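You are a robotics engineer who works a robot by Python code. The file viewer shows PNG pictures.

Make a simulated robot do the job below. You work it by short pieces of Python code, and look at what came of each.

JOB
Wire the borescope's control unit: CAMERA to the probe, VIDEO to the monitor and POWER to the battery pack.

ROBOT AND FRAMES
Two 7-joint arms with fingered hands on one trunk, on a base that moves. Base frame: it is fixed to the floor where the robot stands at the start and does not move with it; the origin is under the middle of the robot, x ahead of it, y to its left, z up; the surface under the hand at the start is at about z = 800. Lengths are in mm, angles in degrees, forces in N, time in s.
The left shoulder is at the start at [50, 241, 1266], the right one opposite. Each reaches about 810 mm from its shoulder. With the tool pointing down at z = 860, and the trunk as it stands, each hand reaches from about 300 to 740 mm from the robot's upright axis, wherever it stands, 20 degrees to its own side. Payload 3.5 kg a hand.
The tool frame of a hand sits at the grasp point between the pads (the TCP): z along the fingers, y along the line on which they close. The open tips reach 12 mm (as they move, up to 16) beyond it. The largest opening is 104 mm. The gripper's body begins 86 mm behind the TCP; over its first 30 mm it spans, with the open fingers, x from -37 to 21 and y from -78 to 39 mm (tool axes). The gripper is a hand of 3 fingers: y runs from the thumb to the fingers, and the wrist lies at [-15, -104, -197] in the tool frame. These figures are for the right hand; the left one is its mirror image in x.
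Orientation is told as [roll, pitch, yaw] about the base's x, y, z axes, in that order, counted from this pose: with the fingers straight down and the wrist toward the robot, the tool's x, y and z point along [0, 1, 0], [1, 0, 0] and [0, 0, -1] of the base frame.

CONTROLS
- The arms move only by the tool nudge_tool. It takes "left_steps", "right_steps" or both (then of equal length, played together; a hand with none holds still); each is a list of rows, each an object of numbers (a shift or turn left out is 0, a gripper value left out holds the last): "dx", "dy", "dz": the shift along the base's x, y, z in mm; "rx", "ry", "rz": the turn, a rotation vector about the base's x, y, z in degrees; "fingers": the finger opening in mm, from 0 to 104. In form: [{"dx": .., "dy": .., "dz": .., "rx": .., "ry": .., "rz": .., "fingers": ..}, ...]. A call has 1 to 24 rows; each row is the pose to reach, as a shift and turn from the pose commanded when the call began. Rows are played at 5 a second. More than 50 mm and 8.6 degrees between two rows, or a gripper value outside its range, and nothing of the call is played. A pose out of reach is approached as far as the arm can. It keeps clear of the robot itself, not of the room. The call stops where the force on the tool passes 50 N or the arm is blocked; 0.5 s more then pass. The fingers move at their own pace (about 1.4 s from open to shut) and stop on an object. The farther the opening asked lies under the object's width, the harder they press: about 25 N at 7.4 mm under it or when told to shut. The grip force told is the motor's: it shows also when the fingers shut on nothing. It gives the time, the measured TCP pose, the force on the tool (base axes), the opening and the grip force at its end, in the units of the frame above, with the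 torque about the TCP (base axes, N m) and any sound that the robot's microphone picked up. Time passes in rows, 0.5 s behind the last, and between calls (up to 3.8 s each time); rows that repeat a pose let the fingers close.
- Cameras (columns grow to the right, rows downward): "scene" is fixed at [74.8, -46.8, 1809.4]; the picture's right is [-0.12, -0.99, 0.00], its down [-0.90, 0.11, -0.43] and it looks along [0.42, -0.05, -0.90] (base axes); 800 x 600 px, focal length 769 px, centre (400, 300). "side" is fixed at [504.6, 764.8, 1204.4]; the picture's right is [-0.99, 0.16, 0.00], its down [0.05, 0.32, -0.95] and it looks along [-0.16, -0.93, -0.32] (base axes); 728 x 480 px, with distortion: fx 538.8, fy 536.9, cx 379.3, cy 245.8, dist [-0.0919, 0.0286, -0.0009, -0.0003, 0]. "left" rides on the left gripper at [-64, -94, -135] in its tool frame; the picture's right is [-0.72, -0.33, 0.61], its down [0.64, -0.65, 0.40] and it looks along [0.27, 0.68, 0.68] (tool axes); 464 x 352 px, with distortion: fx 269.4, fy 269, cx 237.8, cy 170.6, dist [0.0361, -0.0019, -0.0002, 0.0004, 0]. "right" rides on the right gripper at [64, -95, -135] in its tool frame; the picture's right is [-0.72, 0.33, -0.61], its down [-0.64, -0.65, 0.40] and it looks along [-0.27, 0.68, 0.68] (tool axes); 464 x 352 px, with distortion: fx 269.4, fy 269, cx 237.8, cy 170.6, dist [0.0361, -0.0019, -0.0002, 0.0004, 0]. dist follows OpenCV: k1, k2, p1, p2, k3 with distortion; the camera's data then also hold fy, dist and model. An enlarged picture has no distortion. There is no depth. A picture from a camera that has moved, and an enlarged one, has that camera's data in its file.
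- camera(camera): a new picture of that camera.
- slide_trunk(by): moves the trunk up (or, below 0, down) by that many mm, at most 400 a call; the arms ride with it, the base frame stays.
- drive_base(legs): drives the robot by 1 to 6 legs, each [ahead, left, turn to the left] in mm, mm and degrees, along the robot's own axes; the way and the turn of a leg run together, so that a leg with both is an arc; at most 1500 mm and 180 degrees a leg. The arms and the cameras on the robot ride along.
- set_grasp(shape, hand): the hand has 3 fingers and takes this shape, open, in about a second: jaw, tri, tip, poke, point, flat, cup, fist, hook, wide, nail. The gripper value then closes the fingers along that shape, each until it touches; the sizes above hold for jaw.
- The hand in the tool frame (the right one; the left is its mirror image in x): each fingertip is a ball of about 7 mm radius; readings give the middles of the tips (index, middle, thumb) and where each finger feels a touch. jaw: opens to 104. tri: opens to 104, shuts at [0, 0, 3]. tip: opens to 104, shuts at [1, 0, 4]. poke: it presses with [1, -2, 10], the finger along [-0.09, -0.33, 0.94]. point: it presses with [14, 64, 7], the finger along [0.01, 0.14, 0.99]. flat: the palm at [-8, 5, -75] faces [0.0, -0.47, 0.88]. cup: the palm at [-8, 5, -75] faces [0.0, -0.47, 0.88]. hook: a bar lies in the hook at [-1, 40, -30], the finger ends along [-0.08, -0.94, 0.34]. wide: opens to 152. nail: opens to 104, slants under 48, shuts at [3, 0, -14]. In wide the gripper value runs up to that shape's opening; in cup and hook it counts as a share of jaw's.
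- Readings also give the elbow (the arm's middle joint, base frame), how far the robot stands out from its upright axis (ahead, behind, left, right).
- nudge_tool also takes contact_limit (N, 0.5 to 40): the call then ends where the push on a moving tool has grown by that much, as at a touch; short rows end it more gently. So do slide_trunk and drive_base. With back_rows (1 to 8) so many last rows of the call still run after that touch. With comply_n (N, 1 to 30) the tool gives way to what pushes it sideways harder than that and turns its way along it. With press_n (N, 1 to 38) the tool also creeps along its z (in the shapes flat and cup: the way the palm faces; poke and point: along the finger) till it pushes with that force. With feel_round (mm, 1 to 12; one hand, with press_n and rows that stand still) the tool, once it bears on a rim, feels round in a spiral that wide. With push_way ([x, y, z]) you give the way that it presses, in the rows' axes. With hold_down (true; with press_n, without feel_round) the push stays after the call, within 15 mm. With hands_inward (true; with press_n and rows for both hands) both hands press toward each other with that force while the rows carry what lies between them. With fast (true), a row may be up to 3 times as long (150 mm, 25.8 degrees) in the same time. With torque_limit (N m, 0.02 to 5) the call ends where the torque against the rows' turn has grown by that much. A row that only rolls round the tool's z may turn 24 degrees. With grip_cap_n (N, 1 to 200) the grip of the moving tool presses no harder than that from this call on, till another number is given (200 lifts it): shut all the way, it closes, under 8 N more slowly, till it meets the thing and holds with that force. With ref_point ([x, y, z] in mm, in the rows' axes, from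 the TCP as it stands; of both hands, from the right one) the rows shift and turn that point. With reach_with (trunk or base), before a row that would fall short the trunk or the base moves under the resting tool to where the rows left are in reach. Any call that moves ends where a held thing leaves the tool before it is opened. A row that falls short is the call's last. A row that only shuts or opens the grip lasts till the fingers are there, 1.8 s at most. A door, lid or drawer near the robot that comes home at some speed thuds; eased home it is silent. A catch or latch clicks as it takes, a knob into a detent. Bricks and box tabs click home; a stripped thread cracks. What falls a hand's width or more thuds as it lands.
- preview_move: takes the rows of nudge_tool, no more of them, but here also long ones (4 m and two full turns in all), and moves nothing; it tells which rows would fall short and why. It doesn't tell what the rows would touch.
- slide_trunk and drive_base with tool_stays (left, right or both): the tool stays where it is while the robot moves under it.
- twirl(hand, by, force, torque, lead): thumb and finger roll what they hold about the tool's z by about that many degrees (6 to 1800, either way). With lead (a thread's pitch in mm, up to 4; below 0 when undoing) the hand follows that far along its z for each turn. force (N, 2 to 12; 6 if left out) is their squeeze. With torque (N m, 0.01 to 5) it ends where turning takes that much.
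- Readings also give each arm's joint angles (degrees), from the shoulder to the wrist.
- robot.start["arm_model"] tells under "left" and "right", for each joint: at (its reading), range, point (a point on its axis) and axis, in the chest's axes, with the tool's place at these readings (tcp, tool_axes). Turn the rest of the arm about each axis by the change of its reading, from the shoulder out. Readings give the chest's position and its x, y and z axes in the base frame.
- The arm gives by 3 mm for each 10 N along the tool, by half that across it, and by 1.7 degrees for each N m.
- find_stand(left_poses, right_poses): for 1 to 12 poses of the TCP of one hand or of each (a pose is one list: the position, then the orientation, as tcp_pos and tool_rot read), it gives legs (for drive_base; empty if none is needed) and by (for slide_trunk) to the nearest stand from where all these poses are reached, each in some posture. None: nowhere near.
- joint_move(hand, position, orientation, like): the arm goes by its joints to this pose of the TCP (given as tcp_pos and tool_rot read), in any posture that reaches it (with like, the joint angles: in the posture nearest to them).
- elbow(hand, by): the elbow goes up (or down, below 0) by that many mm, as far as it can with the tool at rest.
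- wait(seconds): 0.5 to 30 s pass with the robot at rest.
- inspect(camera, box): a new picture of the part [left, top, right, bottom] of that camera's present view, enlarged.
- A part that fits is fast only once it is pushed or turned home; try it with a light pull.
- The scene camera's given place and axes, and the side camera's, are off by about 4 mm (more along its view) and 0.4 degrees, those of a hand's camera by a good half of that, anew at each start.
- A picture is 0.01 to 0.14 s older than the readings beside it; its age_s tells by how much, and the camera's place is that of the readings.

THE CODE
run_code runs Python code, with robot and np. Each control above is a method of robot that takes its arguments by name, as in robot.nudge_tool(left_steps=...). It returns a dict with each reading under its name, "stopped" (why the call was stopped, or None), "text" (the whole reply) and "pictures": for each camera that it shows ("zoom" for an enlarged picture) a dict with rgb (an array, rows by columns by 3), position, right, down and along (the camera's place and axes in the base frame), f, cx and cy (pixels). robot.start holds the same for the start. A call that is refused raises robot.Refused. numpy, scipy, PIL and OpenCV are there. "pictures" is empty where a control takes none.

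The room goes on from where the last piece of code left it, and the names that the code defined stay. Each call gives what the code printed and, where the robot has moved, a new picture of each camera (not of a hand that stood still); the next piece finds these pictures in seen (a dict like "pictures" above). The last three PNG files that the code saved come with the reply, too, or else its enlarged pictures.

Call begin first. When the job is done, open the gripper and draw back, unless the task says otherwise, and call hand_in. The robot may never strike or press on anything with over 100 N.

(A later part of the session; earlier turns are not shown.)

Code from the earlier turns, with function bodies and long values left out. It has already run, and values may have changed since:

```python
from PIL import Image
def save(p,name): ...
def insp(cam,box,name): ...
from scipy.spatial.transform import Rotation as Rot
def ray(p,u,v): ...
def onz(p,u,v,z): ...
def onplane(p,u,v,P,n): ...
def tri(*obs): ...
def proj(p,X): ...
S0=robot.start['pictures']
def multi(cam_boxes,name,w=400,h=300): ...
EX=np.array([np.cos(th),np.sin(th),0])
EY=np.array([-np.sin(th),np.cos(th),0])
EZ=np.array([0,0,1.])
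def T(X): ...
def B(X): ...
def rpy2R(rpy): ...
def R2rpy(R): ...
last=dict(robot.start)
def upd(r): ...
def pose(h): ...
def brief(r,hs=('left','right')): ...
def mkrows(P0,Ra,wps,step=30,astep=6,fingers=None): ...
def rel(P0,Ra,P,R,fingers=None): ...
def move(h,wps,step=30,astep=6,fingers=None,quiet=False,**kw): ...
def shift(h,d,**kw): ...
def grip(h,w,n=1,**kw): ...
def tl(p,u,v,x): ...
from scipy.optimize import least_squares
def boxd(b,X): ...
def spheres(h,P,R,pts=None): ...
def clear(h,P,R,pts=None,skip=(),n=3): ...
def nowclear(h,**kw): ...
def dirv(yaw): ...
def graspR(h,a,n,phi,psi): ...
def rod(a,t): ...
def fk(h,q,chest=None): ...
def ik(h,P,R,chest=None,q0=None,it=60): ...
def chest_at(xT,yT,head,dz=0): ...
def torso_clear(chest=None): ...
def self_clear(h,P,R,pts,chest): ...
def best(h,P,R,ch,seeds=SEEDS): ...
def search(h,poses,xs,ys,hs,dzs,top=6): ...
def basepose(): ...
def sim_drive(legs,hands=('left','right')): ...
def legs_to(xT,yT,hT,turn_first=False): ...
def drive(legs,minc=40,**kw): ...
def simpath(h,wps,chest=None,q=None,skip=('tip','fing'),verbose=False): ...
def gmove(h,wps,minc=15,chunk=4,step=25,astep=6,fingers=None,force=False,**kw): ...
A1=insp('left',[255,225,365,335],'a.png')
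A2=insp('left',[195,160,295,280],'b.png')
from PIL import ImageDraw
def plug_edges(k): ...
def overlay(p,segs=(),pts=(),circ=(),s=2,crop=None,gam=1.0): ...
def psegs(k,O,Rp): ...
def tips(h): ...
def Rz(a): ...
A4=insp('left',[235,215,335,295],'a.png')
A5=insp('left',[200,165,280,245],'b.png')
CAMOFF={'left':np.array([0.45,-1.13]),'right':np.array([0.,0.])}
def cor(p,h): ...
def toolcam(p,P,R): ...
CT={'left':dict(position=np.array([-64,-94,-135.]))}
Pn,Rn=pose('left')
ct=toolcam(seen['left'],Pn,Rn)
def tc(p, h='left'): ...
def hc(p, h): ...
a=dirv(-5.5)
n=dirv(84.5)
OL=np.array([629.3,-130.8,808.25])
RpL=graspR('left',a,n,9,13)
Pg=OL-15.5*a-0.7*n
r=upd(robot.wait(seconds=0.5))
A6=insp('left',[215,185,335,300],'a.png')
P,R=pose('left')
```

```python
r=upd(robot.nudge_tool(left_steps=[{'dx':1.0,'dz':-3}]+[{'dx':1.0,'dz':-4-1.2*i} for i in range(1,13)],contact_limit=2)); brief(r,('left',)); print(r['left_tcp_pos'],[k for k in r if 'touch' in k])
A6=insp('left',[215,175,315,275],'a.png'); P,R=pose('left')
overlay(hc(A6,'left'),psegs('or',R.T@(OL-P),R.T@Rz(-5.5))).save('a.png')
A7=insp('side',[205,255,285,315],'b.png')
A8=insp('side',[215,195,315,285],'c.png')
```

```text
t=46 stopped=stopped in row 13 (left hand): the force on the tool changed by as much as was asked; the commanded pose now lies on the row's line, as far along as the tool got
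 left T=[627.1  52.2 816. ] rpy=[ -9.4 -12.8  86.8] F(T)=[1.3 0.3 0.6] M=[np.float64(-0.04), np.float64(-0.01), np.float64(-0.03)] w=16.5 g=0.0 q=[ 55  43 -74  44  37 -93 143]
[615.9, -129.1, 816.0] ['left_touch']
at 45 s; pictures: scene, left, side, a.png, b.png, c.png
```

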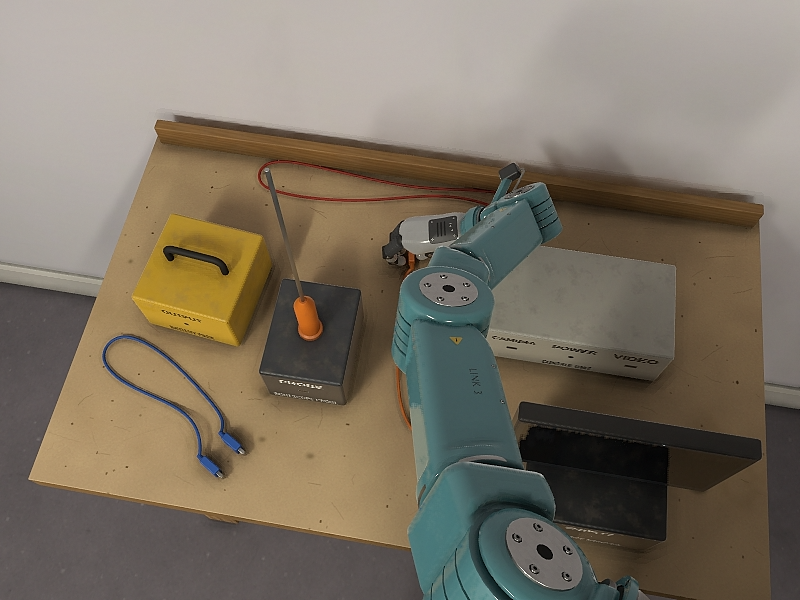

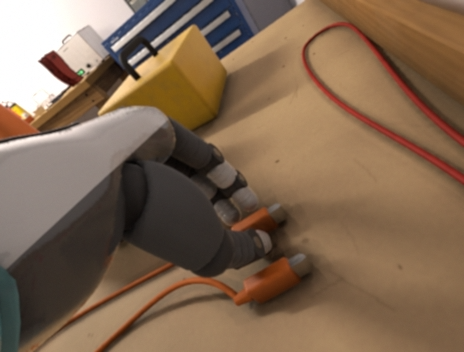

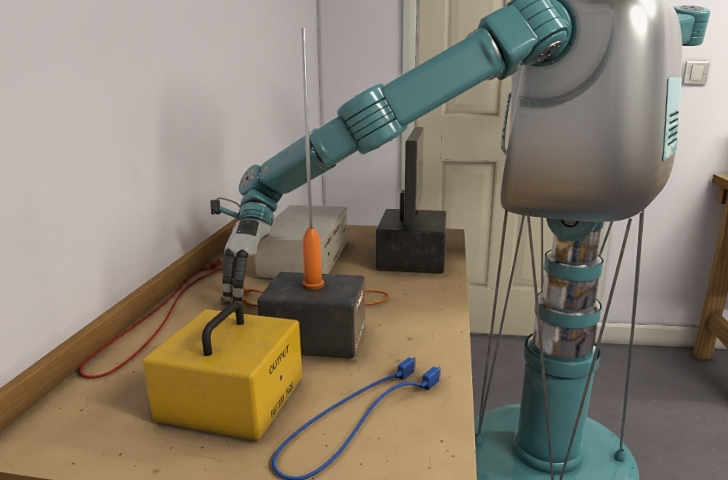

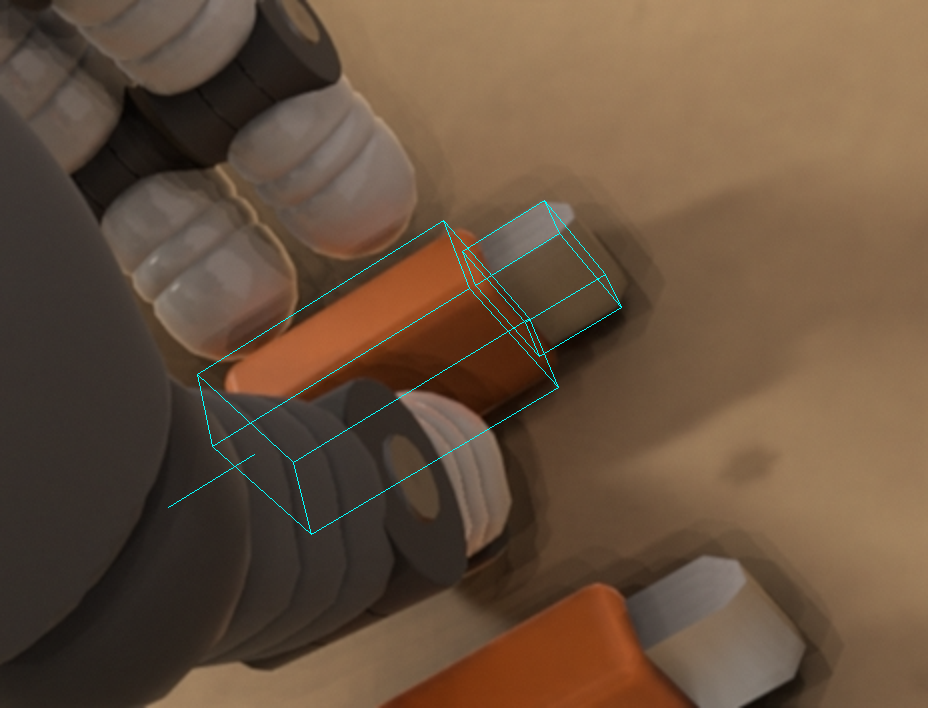

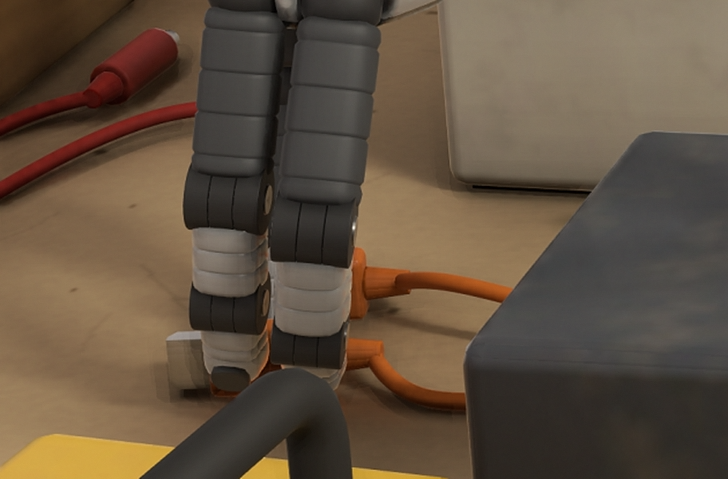

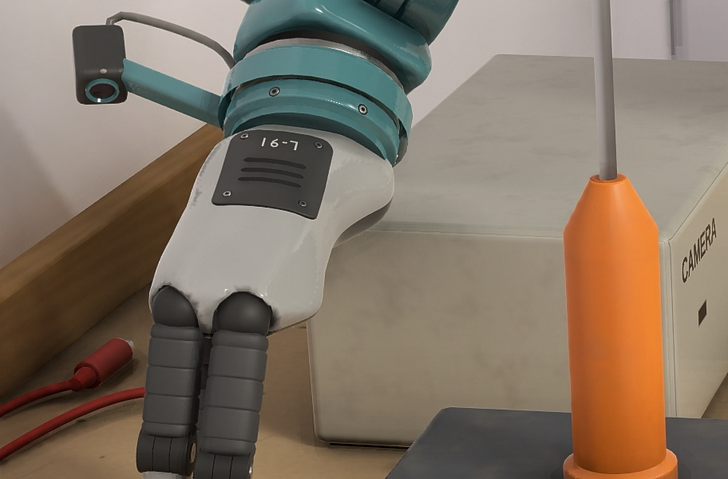

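```python
r=upd(robot.nudge_tool(left_steps=[{'dz':0.0,'fingers':0}]*3,grip_cap_n=6)); brief(r,('left',)); print(r.get('left_touch'),r['left_fingertips'])
A6=insp('left',[215,175,315,275],'a.png'); P,R=pose('left')
overlay(hc(A6,'left'),psegs('or',R.T@(OL-P),R.T@Rz(-5.5))).save('a.png')
```

```text
t=47 stopped=None
 left T=[627.1  52.2 815.9] rpy=[ -9.4 -12.8  86.8] F(T)=[ 1.1  1.2 -0.9] M=[np.float64(-0.04), np.float64(0.02), np.float64(-0.02)] w=4.9 g=6.3 q=[ 55  43 -74  44  37 -93 143]
[[-6.4, 4.3, 3.2], [11.5, 3.1, 3.0], [0.0, -4.5, 3.4]] [[-4.8, 10.2, 4.9], [10.2, 8.2, 3.9], [-0.8, -10.1, 2.8]]
at 47 s; pictures: scene, left, side, a.png
```

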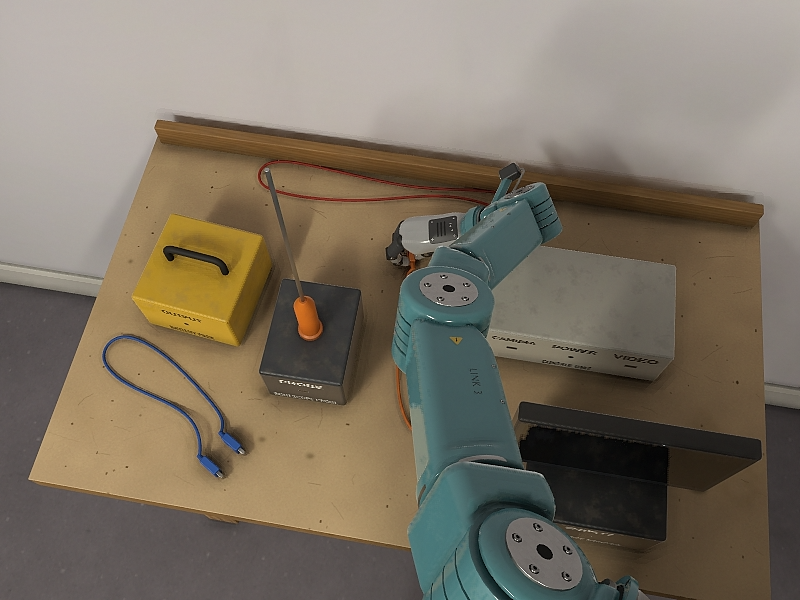

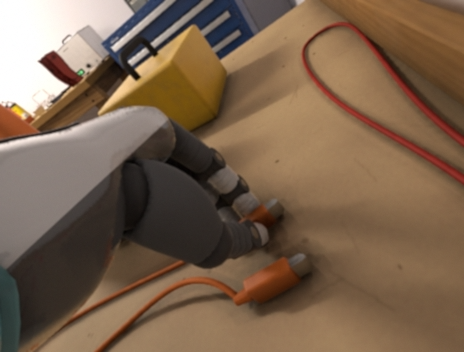

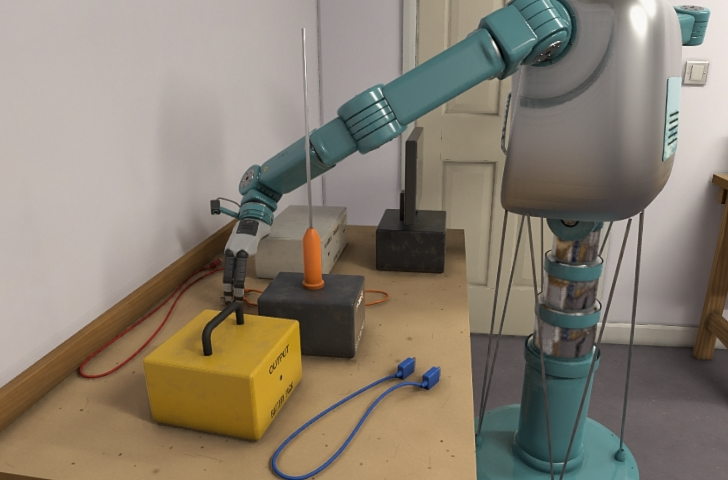

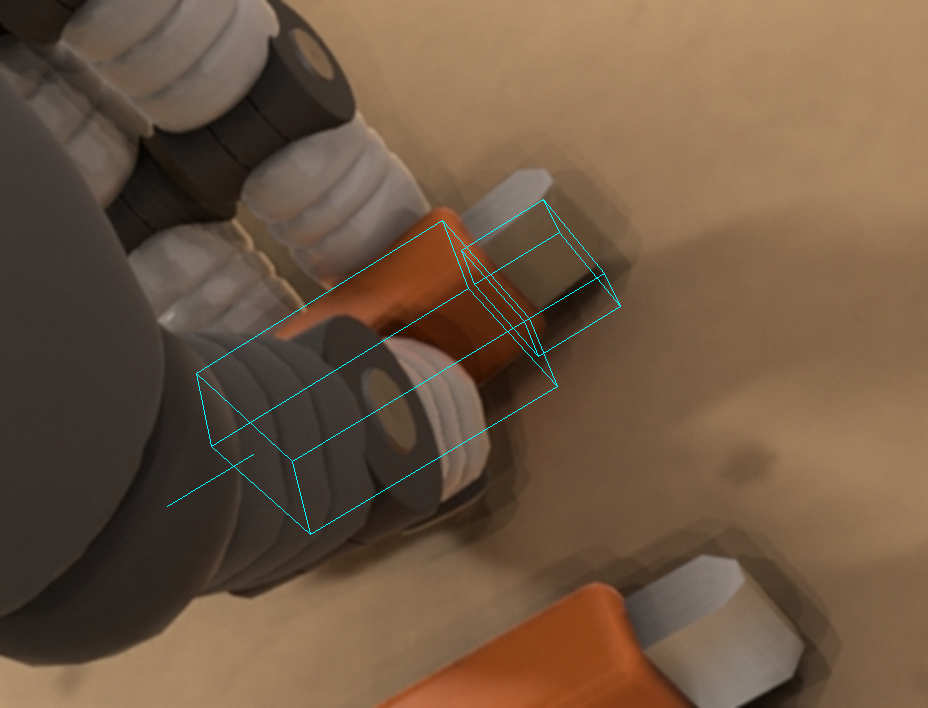

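```python
r=upd(robot.nudge_tool(left_steps=[{'fingers':0}]*2+[{'dz':d} for d in(4,10,20,35,50,65)],grip_cap_n=16)); brief(r,('left',)); print(r.get('left_touch'),r['left_fingertips'])
A6=insp('left',[225,175,305,255],'a.png')
P,R=pose('left'); u,v=proj(S0['side'],P)
A7=insp('side',[int(u)-45,int(v)-30,int(u)+45,int(v)+30],'b.png')
u,v=proj(S0['scene'],P)
A8=insp('scene',[int(u)-45,int(v)-35,int(u)+45,int(v)+35],'c.png')
```

```text
t=49 stopped=None
 left T=[626.5  51.7 879.8] rpy=[ -9.4 -12.8  86.7] F(T)=[-0.   0.4 -1.4] M=[np.float64(-0.01), np.float64(0.02), np.float64(-0.01)] w=3.7 g=15.8 q=[  58   53  -71   61   38 -104  144]
[[-6.5, 5.0, 3.0], [9.4, 3.1, 4.0], [0.3, -5.4, 4.3]] [[-7.2, 8.6, 2.5], [10.2, 8.2, 3.9], [-0.8, -10.1, 2.8]]
at 49 s; pictures: scene, left, side, a.png, b.png, c.png
```

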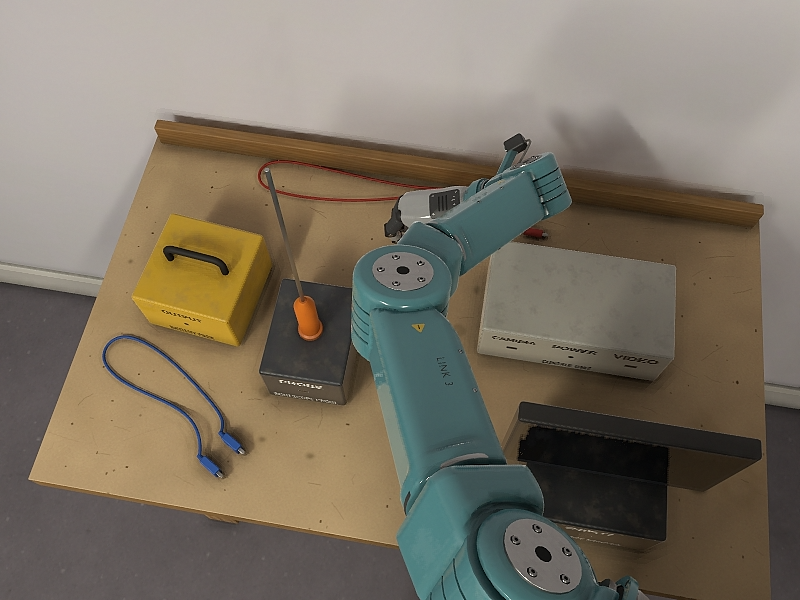

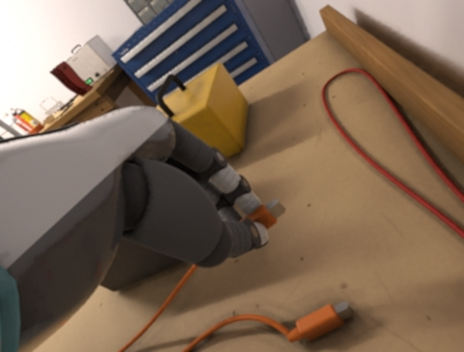

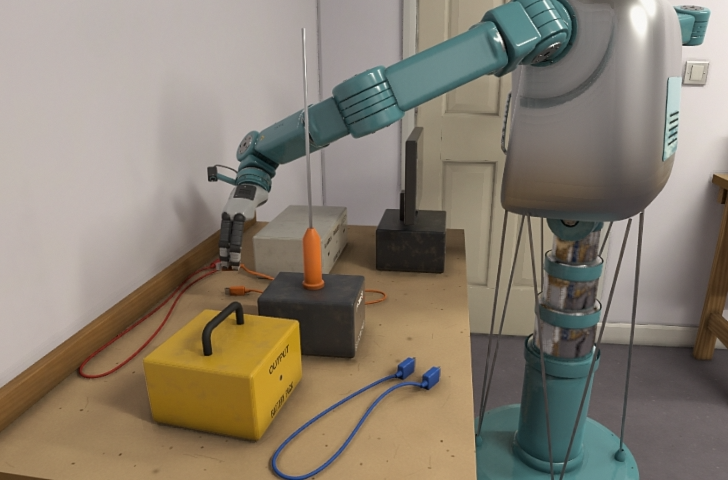

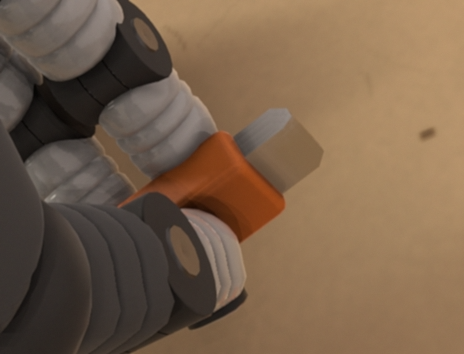

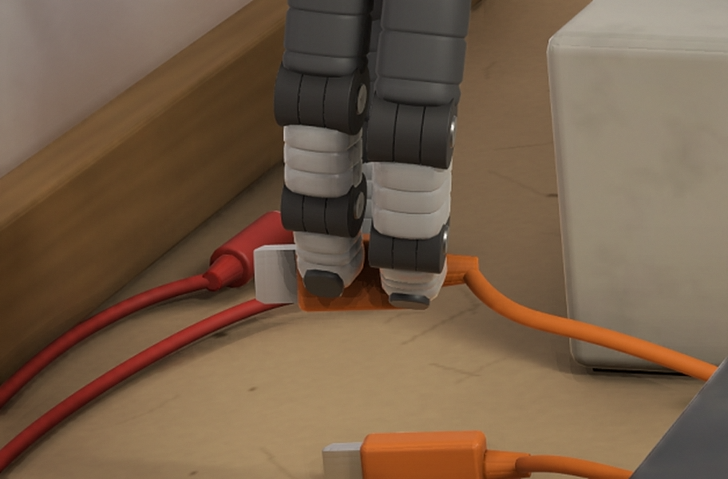

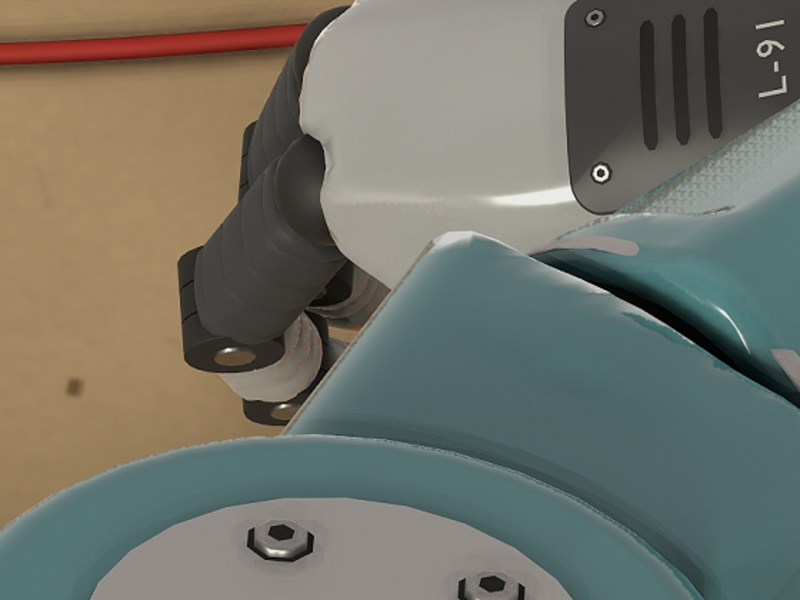

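```python
def grid(p,crop,s,name=None,gam=0.8,step=10):
    a=np.asarray(p['rgb']).astype(float)/255; a=(a**gam*255).astype(np.uint8)
    im=Image.fromarray(a).crop(crop); im=im.resize((im.width*s,im.height*s),Image.BICUBIC); d=ImageDraw.Draw(im)
    for u in range(-(-crop[0]//step)*step,crop[2],step):
        d.line([(u-crop[0])*s,0,(u-crop[0])*s,6],fill=(255,255,0)); 
        if u%(2*step)==0: d.text(((u-crop[0])*s+2,6),str(u),fill=(255,255,0))
    for v in range(-(-crop[1]//step)*step,crop[3],step):
        d.line([0,(v-crop[1])*s,6,(v-crop[1])*s],fill=(255,255,0))
        if v%(2*step)==0: d.text((8,(v-crop[1])*s-5),str(v),fill=(255,255,0))
    if name: im.save(name)
    return im
grid(A6,[180,90,340,250],5,'a.png'); grid(A4,[250,80,410,240],5,'b.png'); grid(A7,[240,200,480,320],4,'c.png')
print(A6['f'],A4['f'],A7['f'])
P,R=pose('left')
```

```text
1196.0 1201.0 4234.6
at 49 s; pictures: a.png, b.png, c.png
```

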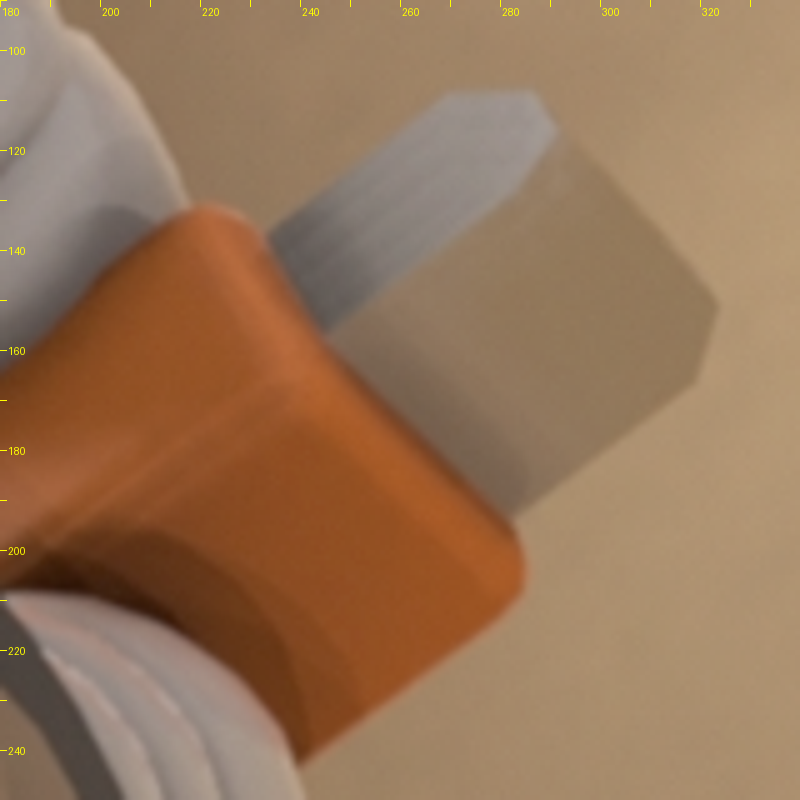

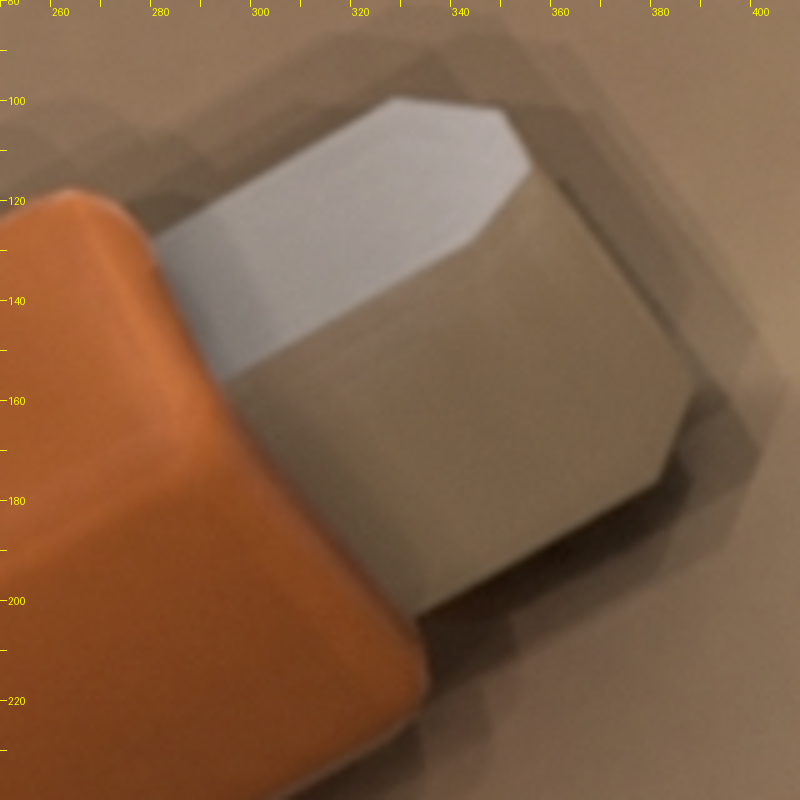

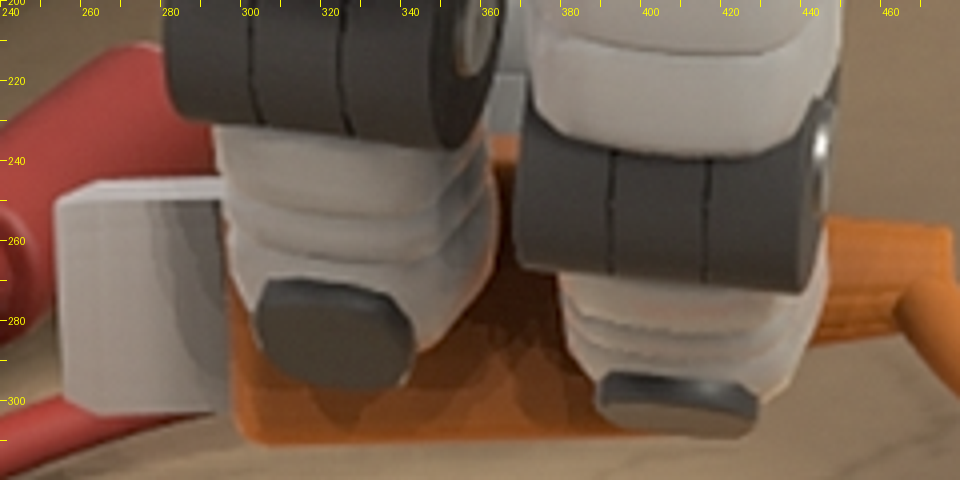

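```python
def bpts(d):
    bt,bw,c,bl,tt,tw=d
    return {'b+':(0,bt,bw),'b-':(0,-bt,bw),'c+':(c,bt,bw),'c-':(c,-bt,bw),'t+':(bl,tt,tw),'t-':(bl,-tt,tw),'T-':(bl,-tt,-tw),'C-':(c,-bt,-bw),'B-':(0,-bt,-bw),'T+':(bl,tt,-tw),'C+':(c,bt,-bw),'B+':(0,bt,-bw)}
o4={'b+':(280.5,128.5),'b-':(293.5,156.5),'c+':(329,99.5),'c-':(344,128.5),'t+':(350,102),'t-':(356.5,113),'T-':(389,157),'C-':(381.5,176.5),'B-':(332.5,203.5)}
p4=cor(A4,'left')
def f(x):
    M=bpts(x[3:]); O=np.array([x[0],x[1],808.25]); Rp=Rz(x[2])
    return np.concatenate([proj(p4,O+Rp@np.array(M[k]))-uv for k,uv in o4.items()])
s=least_squares(f,[629,-130,-5.5,2.25,6,6.5,9,1,4.7]); print(np.round(s.x,2).tolist(),np.abs(s.fun).max())
DOR=s.x[3:]
o6={'b+':(233.5,137),'b-':(245,157),'c+':(269.5,108.5),'c-':(283,128.5),'t+':(286.5,108),'t-':(291.5,116),'T-':(324,151),'C-':(319,166),'B-':(282.5,193.5)}
o7={'c-':(265,245),'c+':(265,250),'t+':(254,251),'T+':(256,298.5),'C+':(266,303.5),'b-':(295,244),'B+':(297,302.5),'rel':(478,269)}
def fitplug(h,dims,ph,oh,others=(),x0=None,R0_=None,yprior=0.0):
    # pose of the plug (a,t,w axes) in tool axes; others: (picture in tool axes, obs), each with a free image shift
    M=bpts(dims); M['rel']=(-37.5,0,0)
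    sx=-1 if h=='left' else 1
    Rb=np.array([[sx,0,0],[0,1,0],[0,0,-1.]]).T if R0_ is None else R0_
    def f(x):
        O=x[:3]; Rp=Rot.from_rotvec(x[3:6],degrees=True).as_matrix()@Rb
        e=[proj(ph,O+Rp@np.array(M[k]))-uv for k,uv in oh.items()]
        for i,(p,o) in enumerate(others):
            sc=p['f']/np.linalg.norm(p['position'])
            e+=[proj(p,O+Rp@np.array(M[k]))-uv+x[6+2*i:8+2*i]*sc for k,uv in o.items()]; e.append(x[6+2*i:8+2*i]*0.3)
        e.append([((O-15*Rp[:,0])[1]-yprior)*1.0])
        return np.concatenate(e)
    s=least_squares(f,[15*sx,0,6,0,0,0]+[0,0]*len(others))
    O=s.x[:3]; Rp=Rot.from_rotvec(s.x[3:6],degrees=True).as_matrix()@Rb
    print('O',O,'rotvec',s.x[3:6],'shifts',s.x[6:],'res',np.abs(s.fun).max().round(1),'a',Rp[:,0]*100,'n',Rp[:,1]*100,'psi',np.degrees(np.arcsin(Rp[2,1])).round(1))
    return O,Rp
G=fitplug('left',DOR,hc(A6,'left'),o6)
G=fitplug('left',DOR,hc(A6,'left'),o6,[(toolcam(A7,P,R),o7)])
```

```text
[628.92, -130.01, -5.86, 2.21, 5.84, 6.79, 8.81, 0.86, 5.29] 0.6535524458458326
O [-14.    1.   10.4] rotvec [ 6.7  7.7 -4. ] shifts [] res 0.5 a [-98.8   6.2  13.8] n [ 7.8 99.1 11.1] psi 6.4
O [-13.9   1.1  10.6] rotvec [ 6.7  7.7 -4.7] shifts [-0.7 -2.2] res 2.8 a [-98.8   7.3  13.9] n [ 8.9 99.  11.1] psi 6.4
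at 49 s; pictures: none, as the robot has not moved
```

```python
def toolfor(G,Ow,Rw):
    O,Rp=G; R=Rw@Rp.T; return np.array(Ow)-R@O,R
def plugnow(h,G):
    P,R=pose(h); return P+R@G[0],R@G[1]
def Wplug(yaw=0,roll=0,pitch=0,h='left'):
    # plug frame level, pointing into the socket; roll>0 lifts the hand's side
    Rw=np.stack([EX,-EZ,EY],1) if h=='left' else np.stack([EX,-EZ,EY],1)
    s=1 if h=='left' else -1
    return Rot.from_rotvec(EZ*yaw,degrees=True).as_matrix()@Rot.from_rotvec(-EY*pitch,degrees=True).as_matrix()@Rot.from_rotvec(EX*roll*s,degrees=True).as_matrix()@Rw
wps=[toolfor(G,B([590,30,930]),Wplug(8,95)),toolfor(G,B([510,-10,950]),Wplug(0,60)),toolfor(G,B([465,-80,920]),Wplug(0,25)),toolfor(G,B([460,-109,870]),Wplug(0,4))]
print(simpath('left',wps+[toolfor(G,B([489,-109,845]),Wplug(0,3))],verbose=True))
```

```text
[613.7  45.3 894.5] [  57   57  -71   70   39 -107  145] 0 ('elbow/rod', 57) ('fing/cu', 69) [ 382.   47. 1156.]
[600.8  38.9 909.1] [  57   60  -70   79   40 -110  146] 0 ('elbow/rod', 47) ('fing/probe', 70) [ 376.8   62.  1164.1]
[588.   32.5 923.8] [  56   63  -70   86   41 -112  146] 0 ('elbow/rod', 41) ('fing/probe', 72) [ 372.    74.4 1172.1]
[575.1  26.1 938.4] [  64   66  -79   93   46 -113  149] 0 ('elbow/rod', 34) ('fing/probe', 78) [ 372.4   84.  1192.8]
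[565.1  22.  940.9] [  63   70  -77   98   49 -110  151] 0 ('elbow/rod', 33) ('fing/probe', 77) [ 363.2   99.  1200.7]
[555.   17.9 943.3] [  62   74  -76  102   52 -107  152] 0 ('elbow/rod', 35) ('fing/probe', 77) [ 353.2  113.2 1209.2]
[545.   13.9 945.7] [  61   77  -75  107   54 -103  152] 0 ('elbow/rod', 41) ('fing/probe', 78) [ 342.6  126.5 1218.5]
[534.9   9.8 948.2] [ 60  81 -74 111  57 -99 153] 0 ('elbow/rod', 51) ('tip/cu', 78) [ 331.1  139.  1228.5]
[524.9   5.7 950.6] [ 60  85 -73 114  59 -94 153] 0 ('fore/rod', 57) ('tip/cu', 77) [ 318.9  150.5 1239.1]
[514.8   1.6 953. ] [ 59  89 -73 117  62 -89 153] 0 ('fore/rod', 60) ('tip/cu', 77) [ 305.9  161.  1250.3]
[504.8  -2.5 955.5] [ 58  92 -74 120  64 -83 152] 0 ('fore/rod', 64) ('tip/cu', 77) [ 292.4  170.2 1261.8]
[494.7  -6.6 957.9] [ 58  96 -74 122  66 -77 152] 0 ('fore/rod', 67) ('tip/cu', 77) [ 278.4  178.2 1273.3]
[488.3 -16.1 953.1] [ 58  98 -76 123  68 -71 151] 0 ('fore/rod', 69) ('tip/cu', 69) [ 270.9  182.  1278.8]
[481.9 -25.5 948.4] [ 57 100 -78 124  70 -64 151] 0 ('fore/rod', 69) ('tip/cu', 61) [ 264.   185.1 1283.7]
[475.4 -34.9 943.6] [ 57 101 -80 124  72 -57 150] 0 ('fore/rod', 69) ('tip/cu', 50) [ 258.2  187.5 1287.6]
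[469.  -44.4 938.8] [ 56 102 -82 124  74 -50 148] 0 ('fore/rod', 69) ('tip/cu', 42) [ 253.6  189.3 1290.5]
[462.6 -53.8 934.1] [ 55 103 -85 124  77 -44 146] 0 ('fore/rod', 69) ('tip/cu', 36) [ 250.3  190.5 1292.2]
[456.1 -63.2 929.3] [ 55 104 -87 123  80 -37 143] 0 ('fore/rod', 68) ('fing/cu', 32) [ 248.7  191.2 1292.5]
[449.7 -72.7 924.5] [ 54 103 -90 122  85 -30 138] 0 ('wrist/rod', 67) ('fing/cu', 28) [ 248.7  191.3 1291.3]
[448.7 -78.3 914. ] [ 53 102 -93 120  92 -24 130] 0 ('wrist/rod', 60) ('fing/cu', 24) [ 254.1  189.5 1285.1]
[447.7 -83.8 903.4] [ 54 100 -97 116 104 -19 118] 0 ('wrist/rod', 54) ('fing/cu', 24) [ 260.1  187.3 1276.8]
[446.7 -89.4 892.8] [  57   98 -104  113  123  -15   98] 0 ('wrist/rod', 49) ('fing/cu', 25) [ 266.1  184.8 1265.8]
[445.7 -95.  882.2] [  66   95 -115  109  149  -14   72] 0 ('wrist/rod', 44) ('fing/cu', 26) [ 272.7  181.2 1253.5]
[ 444.7 -100.5  871.6] [  85   94 -134  108  149  -15   72] 12 ('wrist/phandle', 47) ('fing/cu', 28) [ 273.4  180.4 1244.5]
[ 459.2 -100.5  859. ] [  85   91 -134  105  149  -15   74] 20 ('hand/cu', 43) ('fing/cu', 14) [ 287.9  172.  1241.7]
[ 473.7 -100.5  846.5] [-15  81 -31  94 155 -23  63] 0 ('wrist/phandle', 12) ('fing/cu', -2) [ 275.6  171.  1195.6]
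(('wrist/phandle', 12), ('fing/cu', -2), np.float64(20.3), array([-15,  81, -31,  94, 155, -23,  63]))
at 49 s; pictures: none, as the robot has not moved
```

```python
r=gmove('left',wps[:2],minc=22,chunk=3)
if r:
    r=upd(robot.elbow(hand='left',by=-90)); brief(r,('left',)); print(T(r['left_elbow']),nowclear('left'))
    print(simpath('left',wps[2:]+[toolfor(G,B([489,-109,845]),Wplug(0,3))],verbose=True))
```

```text
sim (('elbow/rod', 33), ('fing/cu', 69), np.float64(0.1), array([ 58,  96, -74, 122,  66, -77, 152]))
t=53 stopped=None
 left T=[495.6  -6.1 958.6] rpy=[-9.9 23.  68.9] F(T)=[ 0.   0.2 -0.6] M=[np.float64(0.03), np.float64(0.02), np.float64(0.03)] w=4.2 g=15.8 q=[ 46  97 -63 122  67 -76 152]
 clear [('fore/rod', 67), ('tip/cu', 77), ('fing/phandle', 87)] elbow [ 281.6  177.  1283.7]
t=55 stopped=None
 left T=[495.7  -6.  958.4] rpy=[-9.8 22.9 69. ] F(T)=[-0.   0.1  0.2] M=[np.float64(-0.01), np.float64(0.03), np.float64(0.04)] w=4.2 g=15.7 q=[ 136  100 -145  122   61  -88  147]
[ 266.1  184.  1223.3] [('fore/rod', 71), ('tip/cu', 79), ('fing/phandle', 87)]
[489.9 -14.4 954.2] [ 136  104 -144  123   62  -85  145] 0 ('fore/rod', 74) ('tip/cu', 71) [ 251.1  187.  1213. ]
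[484.2 -22.7 949.9] [ 136  107 -144  123   63  -83  143] 0 ('fore/rod', 75) ('tip/cu', 64) [ 238.5  189.8 1202.3]
[478.4 -31.  945.7] [ 136  110 -143  123   64  -80  141] 0 ('fore/rod', 77) ('tip/cu', 55) [ 226.   191.8 1192.1]
[472.7 -39.4 941.5] [ 136  113 -143  124   65  -78  139] 0 ('fore/rod', 77) ('tip/cu', 46) [ 213.5  192.8 1182.4]
[467.  -47.7 937.2] [ 136  116 -144  123   67  -75  137] 0 ('fore/rod', 77) ('tip/cu', 39) [ 201.4  193.1 1173.1]
[461.2 -56.  933. ] [ 136  119 -144  123   69  -72  134] 0 ('wrist/rod', 75) ('tip/cu', 35) [ 189.5  192.6 1164.2]
[455.5 -64.4 928.8] [ 136  122 -145  123   71  -69  132] 0 ('wrist/rod', 70) ('fing/cu', 31) [ 178.1  191.4 1155.5]
[449.7 -72.7 924.5] [ 132  121 -145  122   74  -62  130] 0 ('wrist/rod', 67) ('fing/cu', 28) [ 173.7  194.9 1162.8]
[448.7 -78.3 914. ] [ 123  115 -145  119   81  -49  128] 0 ('wrist/rod', 60) ('fing/cu', 24) [ 189.   201.8 1193.1]
[447.7 -83.8 903.4] [ 115  109 -145  116   90  -36  122] 0 ('wrist/rod', 54) ('fing/cu', 24) [ 208.8  202.2 1216. ]
[446.7 -89.4 892.8] [ 107  103 -145  113  105  -25  111] 0 ('wrist/rod', 49) ('fing/cu', 25) [ 233.5  197.1 1233.2]
[445.7 -95.  882.2] [  99   97 -145  109  134  -17   85] 0 ('wrist/rod', 44) ('fing/cu', 26) [ 259.2  187.6 1242.1]
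[ 444.7 -100.5  871.6] [  95   94 -145  107  154  -16   67] 10 ('wrist/phandle', 43) ('fing/cu', 28) [ 273.4  180.7 1243.5]
[ 459.2 -100.5  859. ] [  95   91 -145  105  154  -15   69] 19 ('wrist/phandle', 41) ('fing/cu', 15) [ 288.6  172.1 1243.6]
[ 473.7 -100.5  846.5] [ -6  82 -42  94 161 -23  58] 0 ('wrist/phandle', 12) ('fing/cu', -2) [ 282.5  168.4 1201.4]
(('wrist/phandle', 12), ('fing/cu', -2), np.float64(19.2), array([ -6,  82, -42,  94, 161, -23,  58]))
at 55 s; pictures: scene, left, side
```

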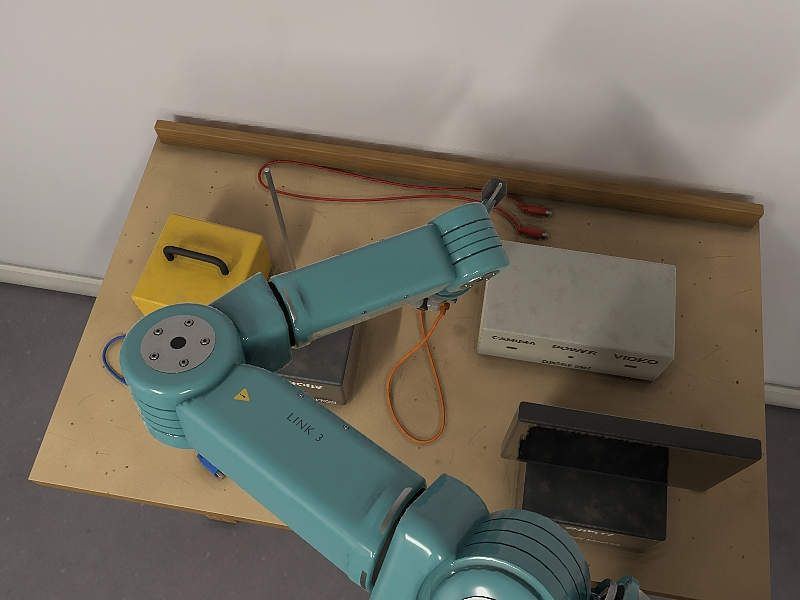

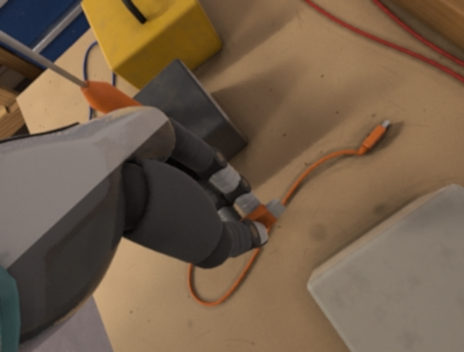

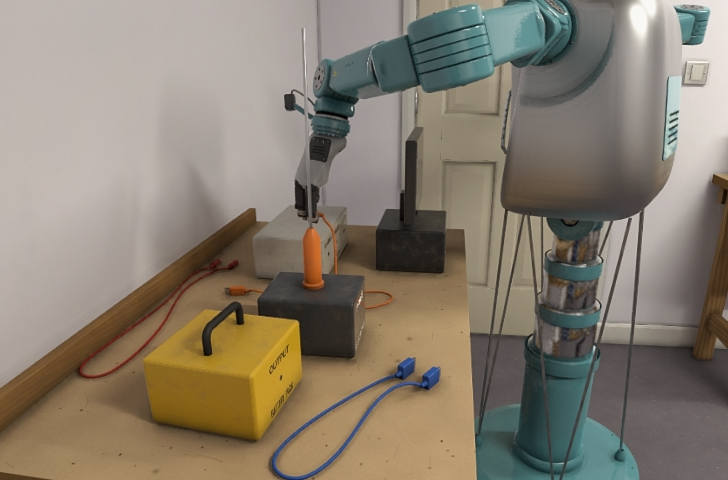

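```python
r=upd(robot.elbow(hand='left',by=55)); brief(r,('left',)); print(T(r['left_elbow']),nowclear('left'))
def sim_stay(h,xT,yT,hT,n=10,verbose=True):
    p,hd=basepose(); p=T(p); hd+=16.6; dz=last['chest position'][2]-1267.5; P,R=pose(h); q=np.array(last[h+'_joint angles'],float)
    for s in np.linspace(0,1,n+1)[1:]:
        ch=chest_at(p[0]+(xT-p[0])*s,p[1]+(yT-p[1])*s,hd+(hT-hd)*s-16.6,dz); q,e=ik(h,P,R,ch,q); a,b,pts,_=fk(h,q,ch)
        if verbose: print(np.round(q).astype(int),round(e),clear(h,a,b,pts,skip=('tip','fing'),n=1),T(pts[3]),torso_clear(ch))
    return ch,q
ch,q=sim_stay('left',-70,-260,-5)
print(simpath('left',wps[2:]+[toolfor(G,B([489,-109,845]),Wplug(0,3))],chest=ch,q=q,verbose=True))
```

```text
t=58 stopped=None
 left T=[494.1  -6.6 961.6] rpy=[-9.8 23.  69. ] F(T)=[ 0.7 -0.6  1. ] M=[np.float64(0.05), np.float64(0.02), np.float64(0.06)] w=4.3 g=15.8 q=[ 79  95 -95 122  65 -79 151]
[ 277.5  178.6 1270.6] [('fore/rod', 67), ('tip/cu', 80), ('fing/phandle', 87)]
[ 79  91 -94 119  65 -80 150] 0 [('fore/rod', 69)] [ 273.1  180.6 1263.6] (122.69366030584945, 'mon')
[ 80  86 -93 117  66 -81 150] 0 [('fore/rod', 69)] [ 271.1  181.3 1257.7] (127.12206582520881, 'mon')
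[ 80  81 -93 114  66 -82 149] 0 [('fore/rod', 70)] [ 268.7  181.2 1252.4] (131.74375129423396, 'mon')
[ 81  76 -92 111  66 -83 148] 0 [('fore/rod', 72)] [ 265.6  180.2 1247.5] (136.55862828824678, 'mon')
[ 82  71 -92 108  66 -84 147] 0 [('fore/rod', 74)] [ 262.   178.5 1243.3] (141.56617193888377, 'mon')
[ 82  67 -92 104  66 -84 146] 0 [('fore/rod', 76)] [ 257.9  175.9 1239.5] (146.76542347317903, 'mon')
[ 83  62 -92 101  66 -84 145] 0 [('fore/rod', 79)] [ 253.3  172.5 1236.2] (152.15499505356073, 'mon')
[ 83  57 -92  97  67 -85 143] 0 [('fore/rod', 82)] [ 248.3  168.3 1233.4] (157.7330766615209, 'mon')
[ 83  52 -92  93  67 -85 142] 0 [('fore/rod', 85)] [ 242.8  163.2 1231. ] (163.49744476252337, 'mon')
[ 84  47 -91  89  67 -85 140] 0 [('fore/rod', 88)] [ 236.8  157.2 1228.9] (169.44547249371743, 'mon')
[487.7 -16.1 956.3] [ 82  49 -90  90  69 -81 140] 0 ('fore/rod', 85) ('tip/cu', 72) [ 229.4  165.5 1224.4]
[481.4 -25.5 951. ] [ 80  51 -89  92  71 -77 139] 0 ('fore/rod', 84) ('tip/cu', 63) [ 221.8  173.2 1219.6]
[475.1 -34.9 945.7] [ 78  53 -87  93  74 -73 139] 0 ('fore/rod', 81) ('tip/cu', 52) [ 214.2  180.1 1214.6]
[468.7 -44.4 940.4] [ 76  54 -86  94  76 -68 138] 0 ('fore/rod', 79) ('tip/cu', 43) [ 206.6  186.3 1209.3]
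[462.4 -53.8 935.1] [ 73  56 -85  94  79 -64 136] 0 ('wrist/rod', 77) ('tip/cu', 37) [ 199.3  191.7 1203.8]
[456.1 -63.2 929.8] [ 71  57 -84  94  82 -59 134] 0 ('wrist/rod', 71) ('fing/cu', 32) [ 192.2  196.1 1197.9]
[449.7 -72.7 924.5] [ 68  58 -83  94  85 -55 131] 0 ('wrist/rod', 67) ('fing/cu', 28) [ 185.6  199.6 1191.5]
[448.7 -78.3 914. ] [ 65  57 -83  92  89 -50 127] 0 ('wrist/rod', 60) ('fing/cu', 24) [ 182.4  198.9 1182.8]
[447.7 -83.8 903.4] [ 62  57 -82  89  94 -47 121] 0 ('wrist/rod', 54) ('fing/cu', 24) [ 179.6  197.1 1173. ]
[446.7 -89.4 892.8] [ 58  56 -80  86 100 -44 115] 0 ('wrist/rod', 49) ('fing/cu', 25) [ 177.   193.8 1161.7]
[445.7 -95.  882.2] [ 55  54 -78  83 106 -42 107] 0 ('wrist/rod', 44) ('fing/cu', 26) [ 174.4  189.  1148.8]
[ 444.7 -100.5  871.6] [ 51  52 -75  79 113 -41  99] 0 ('wrist/phandle', 33) ('fing/cu', 27) [ 171.6  182.2 1134. ]
[ 459.2 -100.5  859. ] [ 50  48 -73  71 116 -43  94] 0 ('wrist/phandle', 20) ('fing/cu', 12) [ 180.2  166.6 1123.2]
[ 473.7 -100.5  846.5] [ 50  44 -72  63 118 -46  89] 0 ('wrist/phandle', 12) ('fing/cu', -2) [ 189.5  148.3 1112.8]
(('wrist/phandle', 12), ('fing/cu', -2), np.float64(0.0), array([ 50,  44, -72,  63, 118, -46,  89]))
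at 58 s; pictures: scene, side
```

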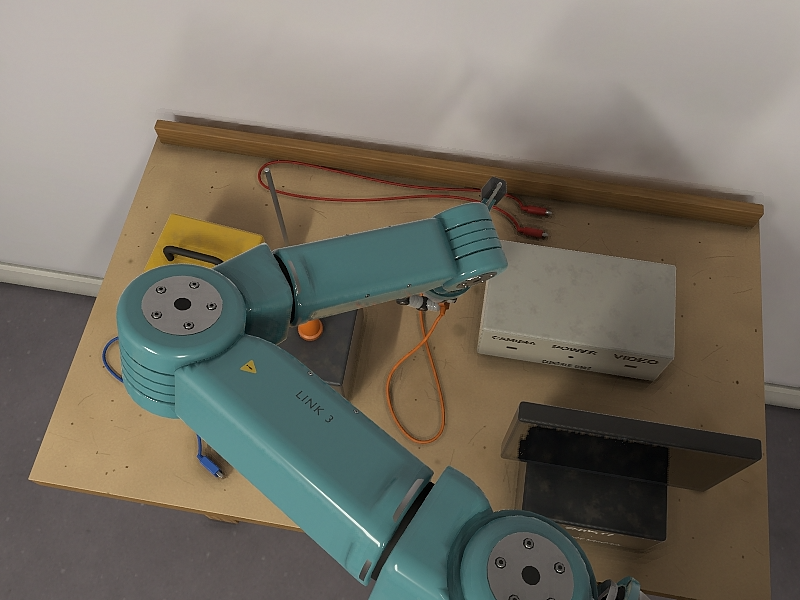

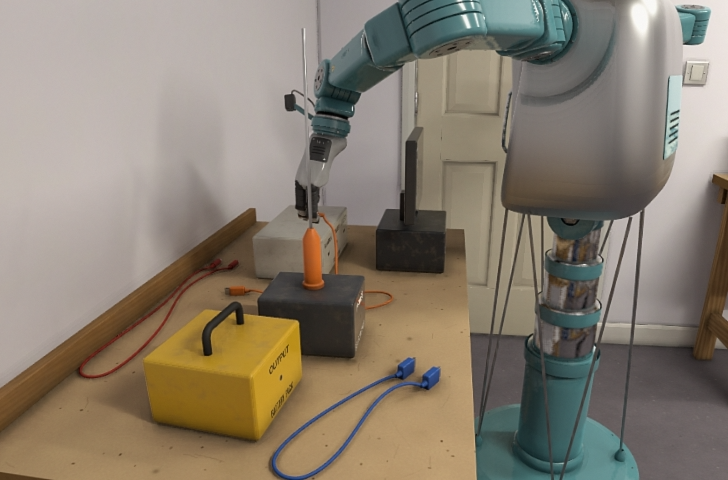

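```python
L=legs_to(-70,-260,-5,turn_first=True); print(L,sim_drive(L,hands=('right',)))
r=upd(robot.drive_base(legs=L,tool_stays='left')); brief(r); p,hd=basepose(); print(T(p),hd+16.6,nowclear('left'))
r=gmove('left',wps[2:3]+[toolfor(G,B([458,-115,885]),Wplug(0,6))],minc=22,chunk=3)
```

```text
[[0.0, 0.0, 23.6], [-45.1509938187409, 12.27512969820636, 0.0]] {'right': ('upper/screen', 353), 'torso': ('mon', 119)}
t=64 stopped=None
 left T=[495.9  -7.2 958.4] rpy=[-9.9 22.7 68.9] F(T)=[-0.2  1.  -0.3] M=[np.float64(0.02), np.float64(0.02), np.float64(0.01)] w=2.7 g=15.7 q=[ 84  48 -91  90  66 -86 140]
 right T=[ 126.5 -858.7 1181.7] rpy=[  0.2  -0.2 -11.7] F(T)=[-0.4  0.1 -0.2] M=[np.float64(-0.03), np.float64(0.03), np.float64(0.0)] w=103.7 g=0.0 q=[ 81 126 -64 104 120 -69 -30]
[ -68.6 -257.5    0. ] -5.399999999999999 [('tip/cu', 79), ('fore/rod', 86), ('fing/phandle', 86)]
sim (('wrist/rod', 51), ('fing/cu', 25), np.float64(0.1), array([ 54,  55, -77,  86, 107, -41, 109]))
t=67 stopped=None
 left T=[ 442.3 -107.9  887.2] rpy=[-25.6  76.3  55.5] F(T)=[ 0.3  0.2 -0.5] M=[np.float64(-0.01), np.float64(-0.01), np.float64(0.0)] w=3.8 g=15.8 q=[ 54  55 -77  86 106 -40 109]
 clear [('fing/cu', 28), ('tip/cu', 31), ('tip/mon', 36)] elbow [ 176.1  193.1 1143.4]
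at 67 s; pictures: scene, right, left, side
```

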